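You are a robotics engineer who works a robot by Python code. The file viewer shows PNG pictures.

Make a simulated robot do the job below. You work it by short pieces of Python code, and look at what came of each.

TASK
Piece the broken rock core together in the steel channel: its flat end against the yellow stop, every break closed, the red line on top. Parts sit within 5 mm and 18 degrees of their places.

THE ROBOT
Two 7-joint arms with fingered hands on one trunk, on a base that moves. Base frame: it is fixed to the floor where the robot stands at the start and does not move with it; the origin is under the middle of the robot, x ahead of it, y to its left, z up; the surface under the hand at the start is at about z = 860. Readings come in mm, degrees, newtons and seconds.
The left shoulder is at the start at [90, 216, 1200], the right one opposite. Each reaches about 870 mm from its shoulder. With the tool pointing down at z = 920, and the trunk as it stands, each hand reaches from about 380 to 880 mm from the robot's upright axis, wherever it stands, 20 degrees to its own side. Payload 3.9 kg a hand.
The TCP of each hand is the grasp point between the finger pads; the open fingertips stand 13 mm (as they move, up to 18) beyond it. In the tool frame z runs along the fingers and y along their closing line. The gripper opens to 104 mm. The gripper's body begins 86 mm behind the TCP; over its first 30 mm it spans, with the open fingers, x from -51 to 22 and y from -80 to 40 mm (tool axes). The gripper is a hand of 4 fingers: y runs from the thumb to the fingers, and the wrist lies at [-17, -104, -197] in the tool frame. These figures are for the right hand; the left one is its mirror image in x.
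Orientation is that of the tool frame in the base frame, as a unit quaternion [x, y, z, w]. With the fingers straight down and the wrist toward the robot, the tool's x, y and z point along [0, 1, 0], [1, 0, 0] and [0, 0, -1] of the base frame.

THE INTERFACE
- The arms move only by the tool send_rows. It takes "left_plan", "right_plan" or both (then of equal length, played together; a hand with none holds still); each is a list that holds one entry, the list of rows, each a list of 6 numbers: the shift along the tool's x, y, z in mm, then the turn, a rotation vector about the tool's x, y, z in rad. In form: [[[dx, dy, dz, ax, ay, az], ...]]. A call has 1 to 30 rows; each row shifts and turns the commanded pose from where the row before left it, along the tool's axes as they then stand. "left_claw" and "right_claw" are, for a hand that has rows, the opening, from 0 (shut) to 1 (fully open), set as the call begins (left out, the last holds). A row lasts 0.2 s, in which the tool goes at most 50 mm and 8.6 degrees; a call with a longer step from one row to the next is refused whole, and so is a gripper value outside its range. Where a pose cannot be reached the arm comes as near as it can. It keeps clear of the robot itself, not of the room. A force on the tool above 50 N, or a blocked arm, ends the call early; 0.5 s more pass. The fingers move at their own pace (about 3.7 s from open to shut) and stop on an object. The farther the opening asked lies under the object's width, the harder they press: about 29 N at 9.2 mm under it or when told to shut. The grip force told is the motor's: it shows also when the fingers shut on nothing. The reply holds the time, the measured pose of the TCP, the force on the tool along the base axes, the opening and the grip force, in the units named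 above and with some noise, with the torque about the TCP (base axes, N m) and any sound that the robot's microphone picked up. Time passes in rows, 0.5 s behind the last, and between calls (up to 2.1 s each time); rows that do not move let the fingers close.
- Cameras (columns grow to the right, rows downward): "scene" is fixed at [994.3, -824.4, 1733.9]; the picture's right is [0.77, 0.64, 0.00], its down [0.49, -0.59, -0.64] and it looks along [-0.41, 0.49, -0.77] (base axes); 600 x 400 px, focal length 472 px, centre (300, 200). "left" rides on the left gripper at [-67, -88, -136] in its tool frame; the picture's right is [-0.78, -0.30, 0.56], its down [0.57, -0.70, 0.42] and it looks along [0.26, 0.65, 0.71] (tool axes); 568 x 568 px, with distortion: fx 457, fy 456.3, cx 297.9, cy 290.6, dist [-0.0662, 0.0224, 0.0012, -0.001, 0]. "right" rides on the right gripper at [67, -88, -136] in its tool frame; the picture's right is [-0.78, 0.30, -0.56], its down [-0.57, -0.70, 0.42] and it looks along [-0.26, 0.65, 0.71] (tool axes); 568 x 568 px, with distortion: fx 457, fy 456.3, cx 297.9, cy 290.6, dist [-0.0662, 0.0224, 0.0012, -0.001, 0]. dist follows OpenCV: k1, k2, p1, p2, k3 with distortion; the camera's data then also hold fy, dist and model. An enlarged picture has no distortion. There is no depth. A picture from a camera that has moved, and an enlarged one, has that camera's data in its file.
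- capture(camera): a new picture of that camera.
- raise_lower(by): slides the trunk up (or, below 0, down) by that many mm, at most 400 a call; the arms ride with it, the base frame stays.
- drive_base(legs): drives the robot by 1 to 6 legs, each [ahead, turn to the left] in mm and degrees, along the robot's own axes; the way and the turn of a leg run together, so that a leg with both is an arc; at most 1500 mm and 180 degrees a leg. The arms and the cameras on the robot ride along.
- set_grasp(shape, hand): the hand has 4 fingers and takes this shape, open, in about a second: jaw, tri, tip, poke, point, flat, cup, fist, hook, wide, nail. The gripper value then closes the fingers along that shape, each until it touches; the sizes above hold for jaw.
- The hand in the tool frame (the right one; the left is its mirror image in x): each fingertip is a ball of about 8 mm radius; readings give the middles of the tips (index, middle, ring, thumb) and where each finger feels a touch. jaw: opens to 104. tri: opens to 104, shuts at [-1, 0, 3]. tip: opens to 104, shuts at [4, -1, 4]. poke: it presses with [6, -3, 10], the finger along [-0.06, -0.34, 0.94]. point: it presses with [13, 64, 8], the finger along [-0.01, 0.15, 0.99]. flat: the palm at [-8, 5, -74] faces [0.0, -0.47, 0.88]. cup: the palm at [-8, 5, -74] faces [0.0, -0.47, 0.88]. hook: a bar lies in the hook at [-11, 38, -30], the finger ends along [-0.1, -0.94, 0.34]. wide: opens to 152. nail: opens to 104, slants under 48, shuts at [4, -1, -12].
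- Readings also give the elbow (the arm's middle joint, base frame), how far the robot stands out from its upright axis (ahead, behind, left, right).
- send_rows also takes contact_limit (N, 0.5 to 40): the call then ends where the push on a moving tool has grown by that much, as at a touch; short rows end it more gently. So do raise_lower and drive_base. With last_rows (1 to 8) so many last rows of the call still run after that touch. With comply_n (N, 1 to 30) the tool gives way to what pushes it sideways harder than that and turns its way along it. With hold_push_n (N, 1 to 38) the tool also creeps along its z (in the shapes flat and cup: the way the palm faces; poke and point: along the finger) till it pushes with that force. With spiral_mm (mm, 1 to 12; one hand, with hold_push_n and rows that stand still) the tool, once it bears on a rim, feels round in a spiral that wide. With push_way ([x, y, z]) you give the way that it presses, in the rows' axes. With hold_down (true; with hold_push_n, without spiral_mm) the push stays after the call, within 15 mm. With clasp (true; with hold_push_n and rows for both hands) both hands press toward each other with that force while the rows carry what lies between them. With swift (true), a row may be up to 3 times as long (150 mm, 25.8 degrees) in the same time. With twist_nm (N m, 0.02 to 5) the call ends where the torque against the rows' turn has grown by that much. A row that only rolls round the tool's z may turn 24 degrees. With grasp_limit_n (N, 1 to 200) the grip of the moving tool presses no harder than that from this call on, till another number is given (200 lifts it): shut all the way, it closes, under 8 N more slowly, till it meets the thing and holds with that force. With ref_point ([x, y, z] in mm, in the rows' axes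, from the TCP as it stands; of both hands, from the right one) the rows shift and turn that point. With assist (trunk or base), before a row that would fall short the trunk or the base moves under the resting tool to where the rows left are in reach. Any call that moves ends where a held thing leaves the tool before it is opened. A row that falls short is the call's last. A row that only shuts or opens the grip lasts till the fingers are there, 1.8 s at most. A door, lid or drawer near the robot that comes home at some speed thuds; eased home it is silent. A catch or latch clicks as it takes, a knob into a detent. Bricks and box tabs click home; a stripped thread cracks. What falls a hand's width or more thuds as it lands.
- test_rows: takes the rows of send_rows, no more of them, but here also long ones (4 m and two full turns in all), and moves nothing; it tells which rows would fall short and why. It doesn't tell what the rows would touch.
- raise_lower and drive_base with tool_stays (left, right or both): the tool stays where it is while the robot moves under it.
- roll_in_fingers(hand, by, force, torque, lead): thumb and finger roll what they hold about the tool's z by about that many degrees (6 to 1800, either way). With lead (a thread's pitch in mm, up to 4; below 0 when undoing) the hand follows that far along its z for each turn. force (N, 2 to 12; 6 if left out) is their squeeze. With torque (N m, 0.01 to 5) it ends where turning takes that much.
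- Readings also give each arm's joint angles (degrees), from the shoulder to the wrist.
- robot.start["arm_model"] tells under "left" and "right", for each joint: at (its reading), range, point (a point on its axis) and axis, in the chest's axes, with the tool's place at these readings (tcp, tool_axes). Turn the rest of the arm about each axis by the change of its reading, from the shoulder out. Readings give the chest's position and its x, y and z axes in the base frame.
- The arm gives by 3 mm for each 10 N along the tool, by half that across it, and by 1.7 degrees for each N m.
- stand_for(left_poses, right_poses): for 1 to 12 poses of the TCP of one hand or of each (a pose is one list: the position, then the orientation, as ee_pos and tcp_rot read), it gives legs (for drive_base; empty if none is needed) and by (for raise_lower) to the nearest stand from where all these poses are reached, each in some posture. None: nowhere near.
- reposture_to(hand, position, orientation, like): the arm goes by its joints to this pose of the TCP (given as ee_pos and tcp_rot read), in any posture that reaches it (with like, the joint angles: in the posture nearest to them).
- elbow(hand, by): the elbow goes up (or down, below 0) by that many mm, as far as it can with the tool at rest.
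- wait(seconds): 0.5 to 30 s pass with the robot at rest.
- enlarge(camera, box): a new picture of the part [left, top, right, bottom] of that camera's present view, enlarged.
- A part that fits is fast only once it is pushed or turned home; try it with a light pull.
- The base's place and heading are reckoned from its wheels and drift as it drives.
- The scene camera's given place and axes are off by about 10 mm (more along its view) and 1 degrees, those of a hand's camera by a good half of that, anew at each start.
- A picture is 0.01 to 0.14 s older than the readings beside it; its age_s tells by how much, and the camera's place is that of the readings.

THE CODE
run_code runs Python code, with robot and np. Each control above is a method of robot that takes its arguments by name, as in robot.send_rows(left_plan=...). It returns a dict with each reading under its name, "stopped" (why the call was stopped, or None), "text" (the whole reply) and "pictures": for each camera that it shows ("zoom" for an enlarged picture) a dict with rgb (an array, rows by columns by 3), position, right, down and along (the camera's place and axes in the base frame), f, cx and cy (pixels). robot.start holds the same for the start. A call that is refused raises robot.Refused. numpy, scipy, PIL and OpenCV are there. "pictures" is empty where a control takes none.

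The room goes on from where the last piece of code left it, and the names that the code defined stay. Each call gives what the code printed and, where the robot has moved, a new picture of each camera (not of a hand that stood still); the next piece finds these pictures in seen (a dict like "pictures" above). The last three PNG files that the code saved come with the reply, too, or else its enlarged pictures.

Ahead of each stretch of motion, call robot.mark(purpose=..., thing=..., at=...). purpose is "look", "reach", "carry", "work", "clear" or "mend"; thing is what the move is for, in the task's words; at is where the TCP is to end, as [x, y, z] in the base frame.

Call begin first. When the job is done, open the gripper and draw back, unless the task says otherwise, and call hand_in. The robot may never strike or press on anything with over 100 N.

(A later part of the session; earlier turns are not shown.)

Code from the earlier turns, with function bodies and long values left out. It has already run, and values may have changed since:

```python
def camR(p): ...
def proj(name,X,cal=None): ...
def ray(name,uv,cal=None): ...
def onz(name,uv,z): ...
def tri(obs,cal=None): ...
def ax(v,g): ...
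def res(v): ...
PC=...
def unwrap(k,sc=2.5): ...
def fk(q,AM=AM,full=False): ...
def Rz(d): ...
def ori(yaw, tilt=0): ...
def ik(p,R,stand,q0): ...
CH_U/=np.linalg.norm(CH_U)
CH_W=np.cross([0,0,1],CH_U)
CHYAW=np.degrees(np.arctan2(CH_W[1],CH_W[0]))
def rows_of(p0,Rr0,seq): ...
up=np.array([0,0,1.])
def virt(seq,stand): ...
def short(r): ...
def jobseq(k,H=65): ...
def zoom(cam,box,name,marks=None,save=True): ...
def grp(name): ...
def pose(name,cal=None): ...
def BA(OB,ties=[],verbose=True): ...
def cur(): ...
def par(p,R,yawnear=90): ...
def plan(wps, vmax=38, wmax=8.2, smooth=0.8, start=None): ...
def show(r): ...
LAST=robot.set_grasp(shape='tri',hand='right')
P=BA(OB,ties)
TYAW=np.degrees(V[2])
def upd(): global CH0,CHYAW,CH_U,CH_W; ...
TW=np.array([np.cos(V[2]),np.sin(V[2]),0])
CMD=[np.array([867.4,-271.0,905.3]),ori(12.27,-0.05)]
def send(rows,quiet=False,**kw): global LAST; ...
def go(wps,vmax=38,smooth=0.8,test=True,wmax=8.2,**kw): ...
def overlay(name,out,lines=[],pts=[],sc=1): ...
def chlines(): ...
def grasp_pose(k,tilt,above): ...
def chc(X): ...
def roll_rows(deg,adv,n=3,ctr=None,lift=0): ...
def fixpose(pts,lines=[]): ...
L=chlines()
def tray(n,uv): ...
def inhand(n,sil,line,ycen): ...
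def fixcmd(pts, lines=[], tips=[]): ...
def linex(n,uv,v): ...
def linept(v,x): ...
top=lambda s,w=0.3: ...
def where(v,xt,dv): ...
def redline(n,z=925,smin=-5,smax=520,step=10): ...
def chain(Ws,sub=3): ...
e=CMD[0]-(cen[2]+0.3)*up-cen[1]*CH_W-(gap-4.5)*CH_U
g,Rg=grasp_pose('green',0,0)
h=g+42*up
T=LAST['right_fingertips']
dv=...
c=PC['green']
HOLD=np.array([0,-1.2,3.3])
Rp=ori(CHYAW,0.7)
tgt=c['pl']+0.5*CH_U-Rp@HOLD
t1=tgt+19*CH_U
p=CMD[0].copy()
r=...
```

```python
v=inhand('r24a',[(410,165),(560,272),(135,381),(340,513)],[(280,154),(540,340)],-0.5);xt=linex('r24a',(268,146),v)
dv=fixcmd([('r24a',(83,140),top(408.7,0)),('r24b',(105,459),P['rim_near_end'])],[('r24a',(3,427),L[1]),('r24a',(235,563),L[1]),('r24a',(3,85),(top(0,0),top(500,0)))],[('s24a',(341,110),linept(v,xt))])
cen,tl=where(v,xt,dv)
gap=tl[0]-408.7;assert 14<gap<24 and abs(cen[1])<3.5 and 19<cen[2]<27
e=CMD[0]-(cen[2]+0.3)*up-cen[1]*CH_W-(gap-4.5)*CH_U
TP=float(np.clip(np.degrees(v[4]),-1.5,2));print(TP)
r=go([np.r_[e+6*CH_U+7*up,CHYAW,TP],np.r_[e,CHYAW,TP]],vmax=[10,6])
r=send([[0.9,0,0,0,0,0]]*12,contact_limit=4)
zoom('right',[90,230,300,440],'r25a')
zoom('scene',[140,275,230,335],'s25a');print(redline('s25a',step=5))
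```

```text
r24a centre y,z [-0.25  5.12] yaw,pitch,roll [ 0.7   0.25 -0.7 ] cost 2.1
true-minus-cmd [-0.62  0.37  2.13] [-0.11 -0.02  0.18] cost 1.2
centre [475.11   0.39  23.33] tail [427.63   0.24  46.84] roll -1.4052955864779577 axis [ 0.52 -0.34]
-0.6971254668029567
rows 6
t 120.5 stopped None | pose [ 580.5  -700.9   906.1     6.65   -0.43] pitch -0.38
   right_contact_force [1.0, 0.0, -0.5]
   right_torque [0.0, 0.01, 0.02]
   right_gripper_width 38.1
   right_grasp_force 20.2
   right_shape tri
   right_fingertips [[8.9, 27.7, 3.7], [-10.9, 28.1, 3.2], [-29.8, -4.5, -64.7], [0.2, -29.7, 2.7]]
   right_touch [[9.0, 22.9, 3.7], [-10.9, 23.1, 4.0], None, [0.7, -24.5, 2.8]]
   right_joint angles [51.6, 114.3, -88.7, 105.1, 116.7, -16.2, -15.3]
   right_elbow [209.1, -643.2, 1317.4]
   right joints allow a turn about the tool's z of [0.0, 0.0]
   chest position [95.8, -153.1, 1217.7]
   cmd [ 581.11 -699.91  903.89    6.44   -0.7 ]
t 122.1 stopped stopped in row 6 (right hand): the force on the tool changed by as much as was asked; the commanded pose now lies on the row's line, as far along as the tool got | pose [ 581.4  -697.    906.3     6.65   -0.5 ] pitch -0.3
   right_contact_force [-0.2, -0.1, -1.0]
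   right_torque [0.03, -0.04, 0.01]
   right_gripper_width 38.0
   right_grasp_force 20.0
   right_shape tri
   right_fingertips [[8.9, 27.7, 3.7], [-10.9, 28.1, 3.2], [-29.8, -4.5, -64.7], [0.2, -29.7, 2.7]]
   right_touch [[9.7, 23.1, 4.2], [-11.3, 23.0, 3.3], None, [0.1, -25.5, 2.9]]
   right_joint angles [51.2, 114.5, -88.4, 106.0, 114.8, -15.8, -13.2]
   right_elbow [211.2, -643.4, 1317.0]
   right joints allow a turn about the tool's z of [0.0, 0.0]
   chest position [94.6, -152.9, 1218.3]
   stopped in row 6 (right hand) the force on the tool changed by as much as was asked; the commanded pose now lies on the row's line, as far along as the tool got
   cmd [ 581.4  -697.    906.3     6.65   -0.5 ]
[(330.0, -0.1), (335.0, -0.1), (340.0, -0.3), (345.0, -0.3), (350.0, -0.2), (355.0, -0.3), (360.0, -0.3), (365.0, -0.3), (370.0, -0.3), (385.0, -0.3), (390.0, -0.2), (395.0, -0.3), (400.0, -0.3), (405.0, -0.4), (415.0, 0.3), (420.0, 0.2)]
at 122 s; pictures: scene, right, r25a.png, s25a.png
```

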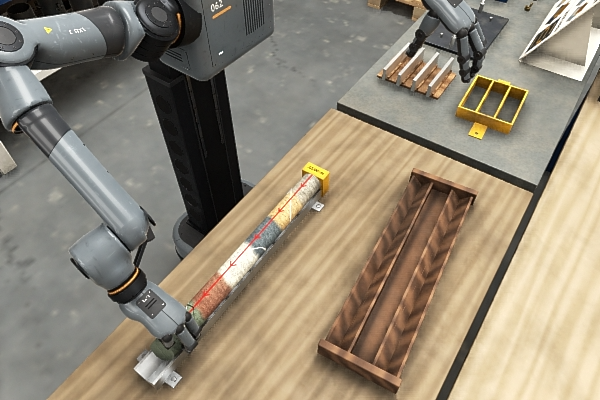

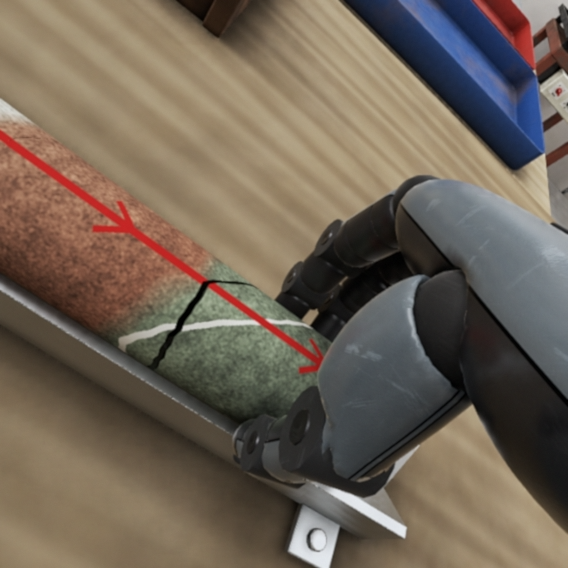

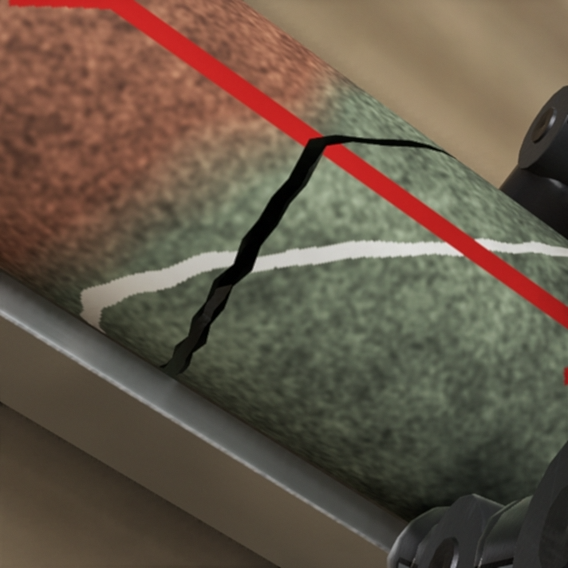

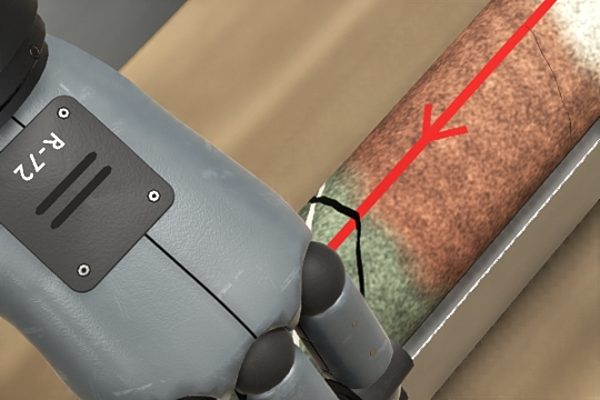

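```python
CMD[0]=e-3.0*CH_U;CMD[1]=ori(CHYAW,TP);HOLD=np.array([0,-0.4,5.0])
robot.mark(purpose='work',thing='green core piece, closing the break',at=[float(x) for x in CMD[0]-3*CH_U])
r=send(roll_rows(-1.1,4.8,n=5)+[[0]*6]*2)
zoom('right',[90,230,300,440],'r26a')
zoom('scene',[140,275,230,335],'s26a');print(redline('s26a',step=5))
zoom('scene',[215,160,340,280],'s26b')
```

```text
t 123.5 stopped None | pose [ 581.6  -695.2   905.7     6.48    0.63] pitch -0.36
   right_contact_force [-0.9, -2.5, -0.4]
   right_mean force [0.34, -4.26, -0.57]
   right_torque [-0.02, 0.02, 0.03]
   right_gripper_width 38.0
   right_grasp_force 19.7
   right_shape tri
   right_fingertips [[8.9, 27.7, 3.7], [-10.9, 28.1, 3.2], [-29.8, -4.5, -64.7], [0.2, -29.7, 2.7]]
   right_touch [[8.7, 22.9, 3.9], [-11.3, 22.3, 3.3], None, [-0.5, -23.9, 2.9]]
   right_joint angles [50.9, 115.0, -88.6, 107.0, 114.7, -14.0, -13.2]
   right_elbow [210.4, -641.3, 1318.0]
   right joints allow a turn about the tool's z of [0.0, 0.0]
   chest position [94.8, -153.2, 1218.3]
   cmd [ 580.14 -692.17  903.89    6.44    0.4 ]
[(330.0, -0.1), (335.0, -0.1), (340.0, -0.1), (345.0, -0.1), (350.0, -0.1), (355.0, -0.1), (360.0, -0.1), (365.0, -0.1), (370.0, -0.1), (385.0, -0.1), (390.0, -0.0), (395.0, -0.1), (400.0, -0.1), (405.0, -0.1), (410.0, -0.1), (415.0, -0.1)]
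s26b stop_ft [452.18  65.57]
s26b rim_far_stop [444.76  97.84]
s26b tabF1a [455.9  150.16]
s26b tabF1b [438.99 171.55]
s26b tabN1b [328.47 113.68]
s26b yel_t [582.2  397.96]
at 124 s; pictures: scene, r26a.png, s26a.png, s26b.png
```

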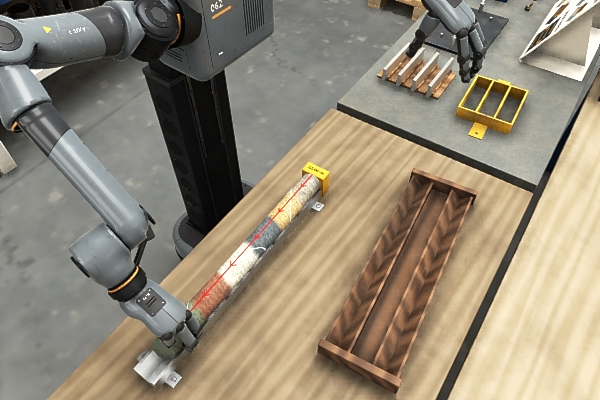

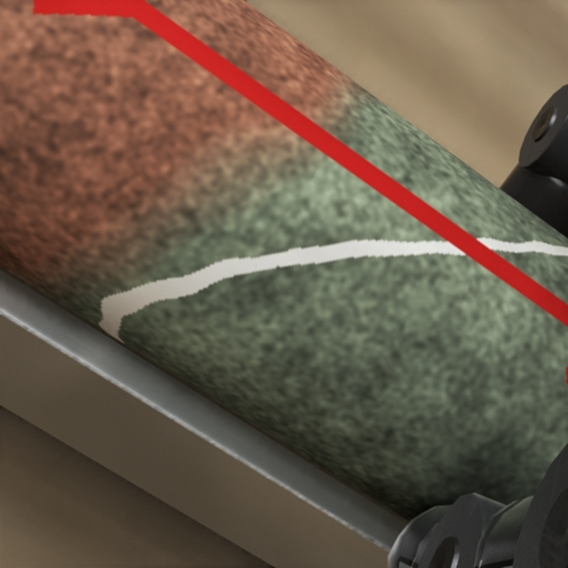

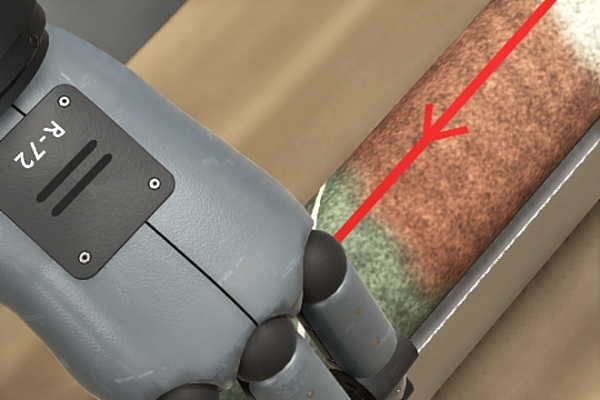

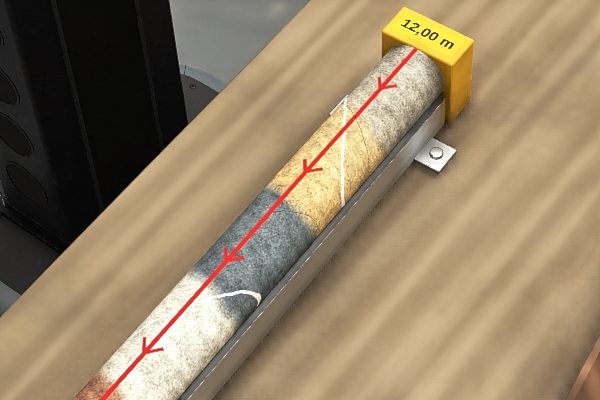

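```python
f=CMD[0]+200*up-40*CH_W-50*CH_U
robot.mark(purpose='clear',thing='pieced rock core',at=[float(x) for x in f])
r=send([[-1.5,0,0,0,0,0],[0]*6],right_claw=0.66)
if r['right_gripper_width']<58: r=send([[0]*6],right_claw=0.66)
p=CMD[0].copy()
r=go([np.r_[p+60*up,CHYAW,0],np.r_[f,CHYAW,0]],vmax=[25,36],right_claw=1.0)
zoom('scene',[125,155,340,395],'s27a')
zoom('scene',[235,160,340,260],'s27b');print(redline('s27b',step=20))
zoom('scene',[135,265,255,385],'s27c');print(redline('s27c',step=20))
```

```text
t 124.9 stopped None | pose [ 581.4  -692.9   903.9     6.48    0.48] pitch -0.19
   right_contact_force [-0.1, 1.0, 0.3]
   right_torque [0.0, 0.01, -0.02]
   right_gripper_width 68.5
   right_grasp_force 0.0
   right_shape tri
   right_fingertips [[10.7, 41.8, 4.6], [-10.8, 41.8, 3.8], [-29.8, -6.4, -55.5], [0.0, -42.9, 2.9]]
   right_joint angles [50.9, 114.7, -88.7, 106.8, 115.3, -14.0, -13.7]
   right_elbow [208.4, -643.5, 1320.1]
   right joints allow a turn about the tool's z of [0.0, 0.0]
   chest position [94.7, -152.5, 1218.3]
   cmd [ 580.31 -693.66  903.89    6.44    0.4 ]
rows 10
t 127.4 stopped None | pose [ 533.8  -648.3  1104.7     6.65   -0.09] pitch -0.24
   right_contact_force [0.2, 0.3, -0.5]
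   right_torque [0.03, 0.03, 0.01]
   right_gripper_width 100.9
   right_grasp_force 0.1
   right_shape tri
   right_fingertips [[12.5, 58.9, 1.7], [-11.2, 59.0, 3.6], [-30.1, -6.7, -54.0], [-0.8, -60.4, 0.9]]
   right_joint angles [60.8, 141.6, -71.8, 124.4, 122.5, -39.2, -8.3]
   right_elbow [97.9, -594.3, 1377.2]
   right joints allow a turn about the tool's z of [130.0, -130.0]
   chest position [94.7, -152.6, 1218.3]
   cmd [ 534.79 -646.97 1103.89    6.44   -0.  ]
s27a stop_ft [451.09  41.14]
s27a rim_far_stop [447.38  57.27]
s27a tabF1a [452.95  83.43]
s27a tabF1b [444.5   94.13]
s27a tabN1b [389.24  65.19]
s27a rim_far_end [169.2  383.17]
s27a rim_near_end [135.25 356.09]
s27a v_end [157.1 376.2]
s27a tabN2a [155.13 323.09]
s27a tabN2b [139.82 340.18]
s27a tabF2a [216.09 370.39]
s27a tabF2b [201.18 388.59]
s27a white_t [579.28  88.38]
s27a green_t [571.24 122.49]
s27a green_h [546.35 171.15]
s27a yel_t [516.1  207.33]
s27a red_h [596.46 261.86]
s27a red_t [572.96 316.89]
s27a yel_h [481.31 274.51]
s27a thb2 [599.89 151.28]
s27b stop_ft [442.62  78.73]
s27b rim_far_stop [433.71 117.44]
s27b tabF1a [447.08 180.23]
s27b tabF1b [426.79 205.9 ]
s27b tabN1b [294.17 136.45]
[(15.0, -0.0), (35.0, -0.1), (55.0, -0.1), (75.0, -0.1), (95.0, -0.2), (115.0, -0.3), (135.0, -0.2), (155.0, -0.3), (175.0, -0.0), (195.0, -0.1), (235.0, -0.1), (255.0, -0.1), (275.0, -0.1)]
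s27c rim_far_end [163.41 399.65]
s27c rim_near_end [ 95.5  345.48]
s27c v_end [139.21 385.71]
s27c tabN2a [135.27 279.48]
s27c tabN2b [104.63 313.67]
s27c tabF2a [257.18 374.08]
[(315.0, -0.3), (335.0, -0.3), (355.0, -0.4), (395.0, -0.3), (415.0, -0.3), (435.0, -0.3), (475.0, -0.5)]
at 127 s; pictures: scene, right, s27a.png, s27b.png, s27c.png
```

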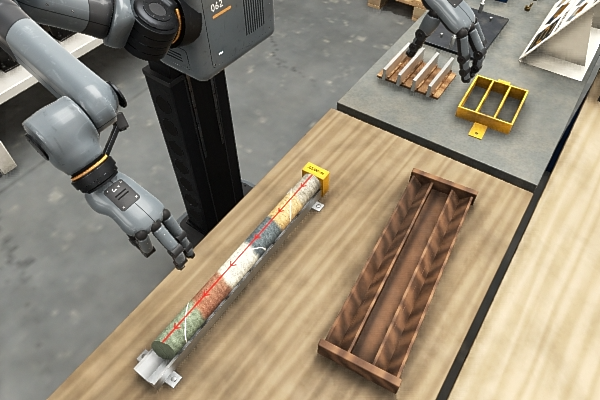

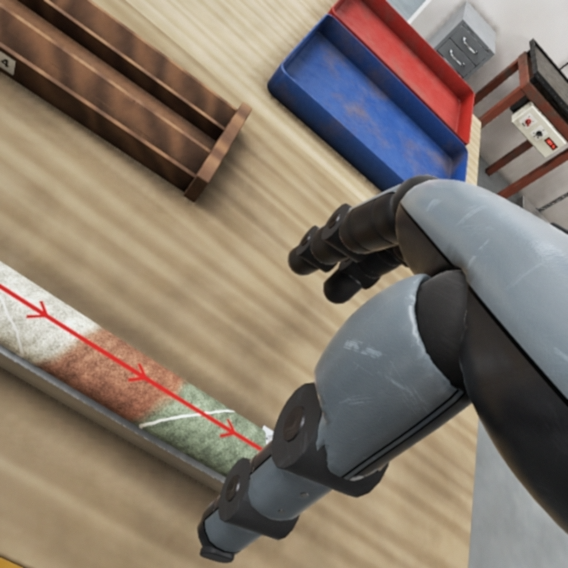

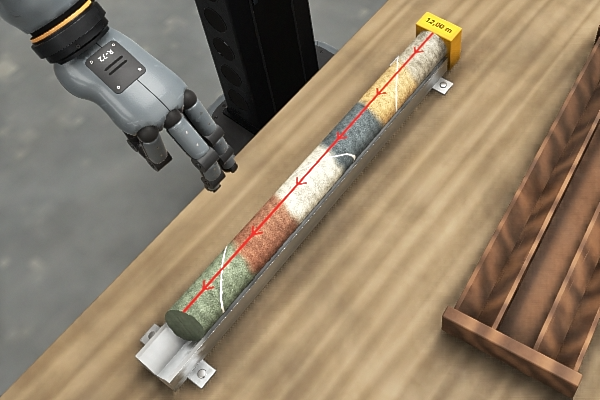

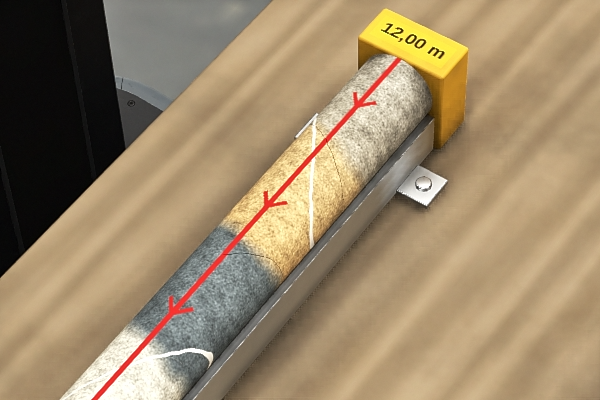

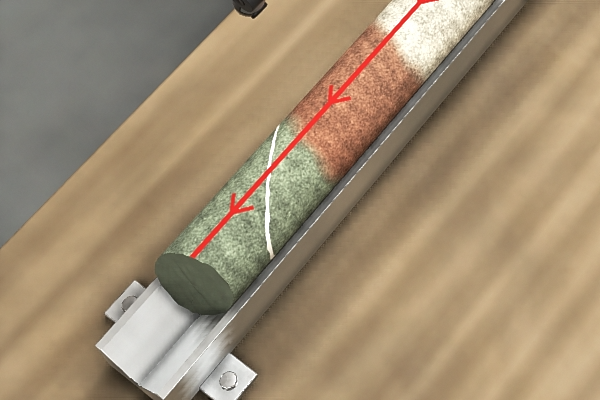

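```python
print('flat end',chc(onz('s27b',(399,58),925)),'far end',chc(onz('s27c',(193,257),925)),'sum',sum(c['L'] for c in PC.values()))
```

```text
flat end [ 0.07  0.06 23.8 ] far end [490.95   0.37  23.8 ] sum 491.25792677816935
at 127 s; pictures: none, as the robot has not moved
```

Request:
hand_in()

```text
Handed in.
```

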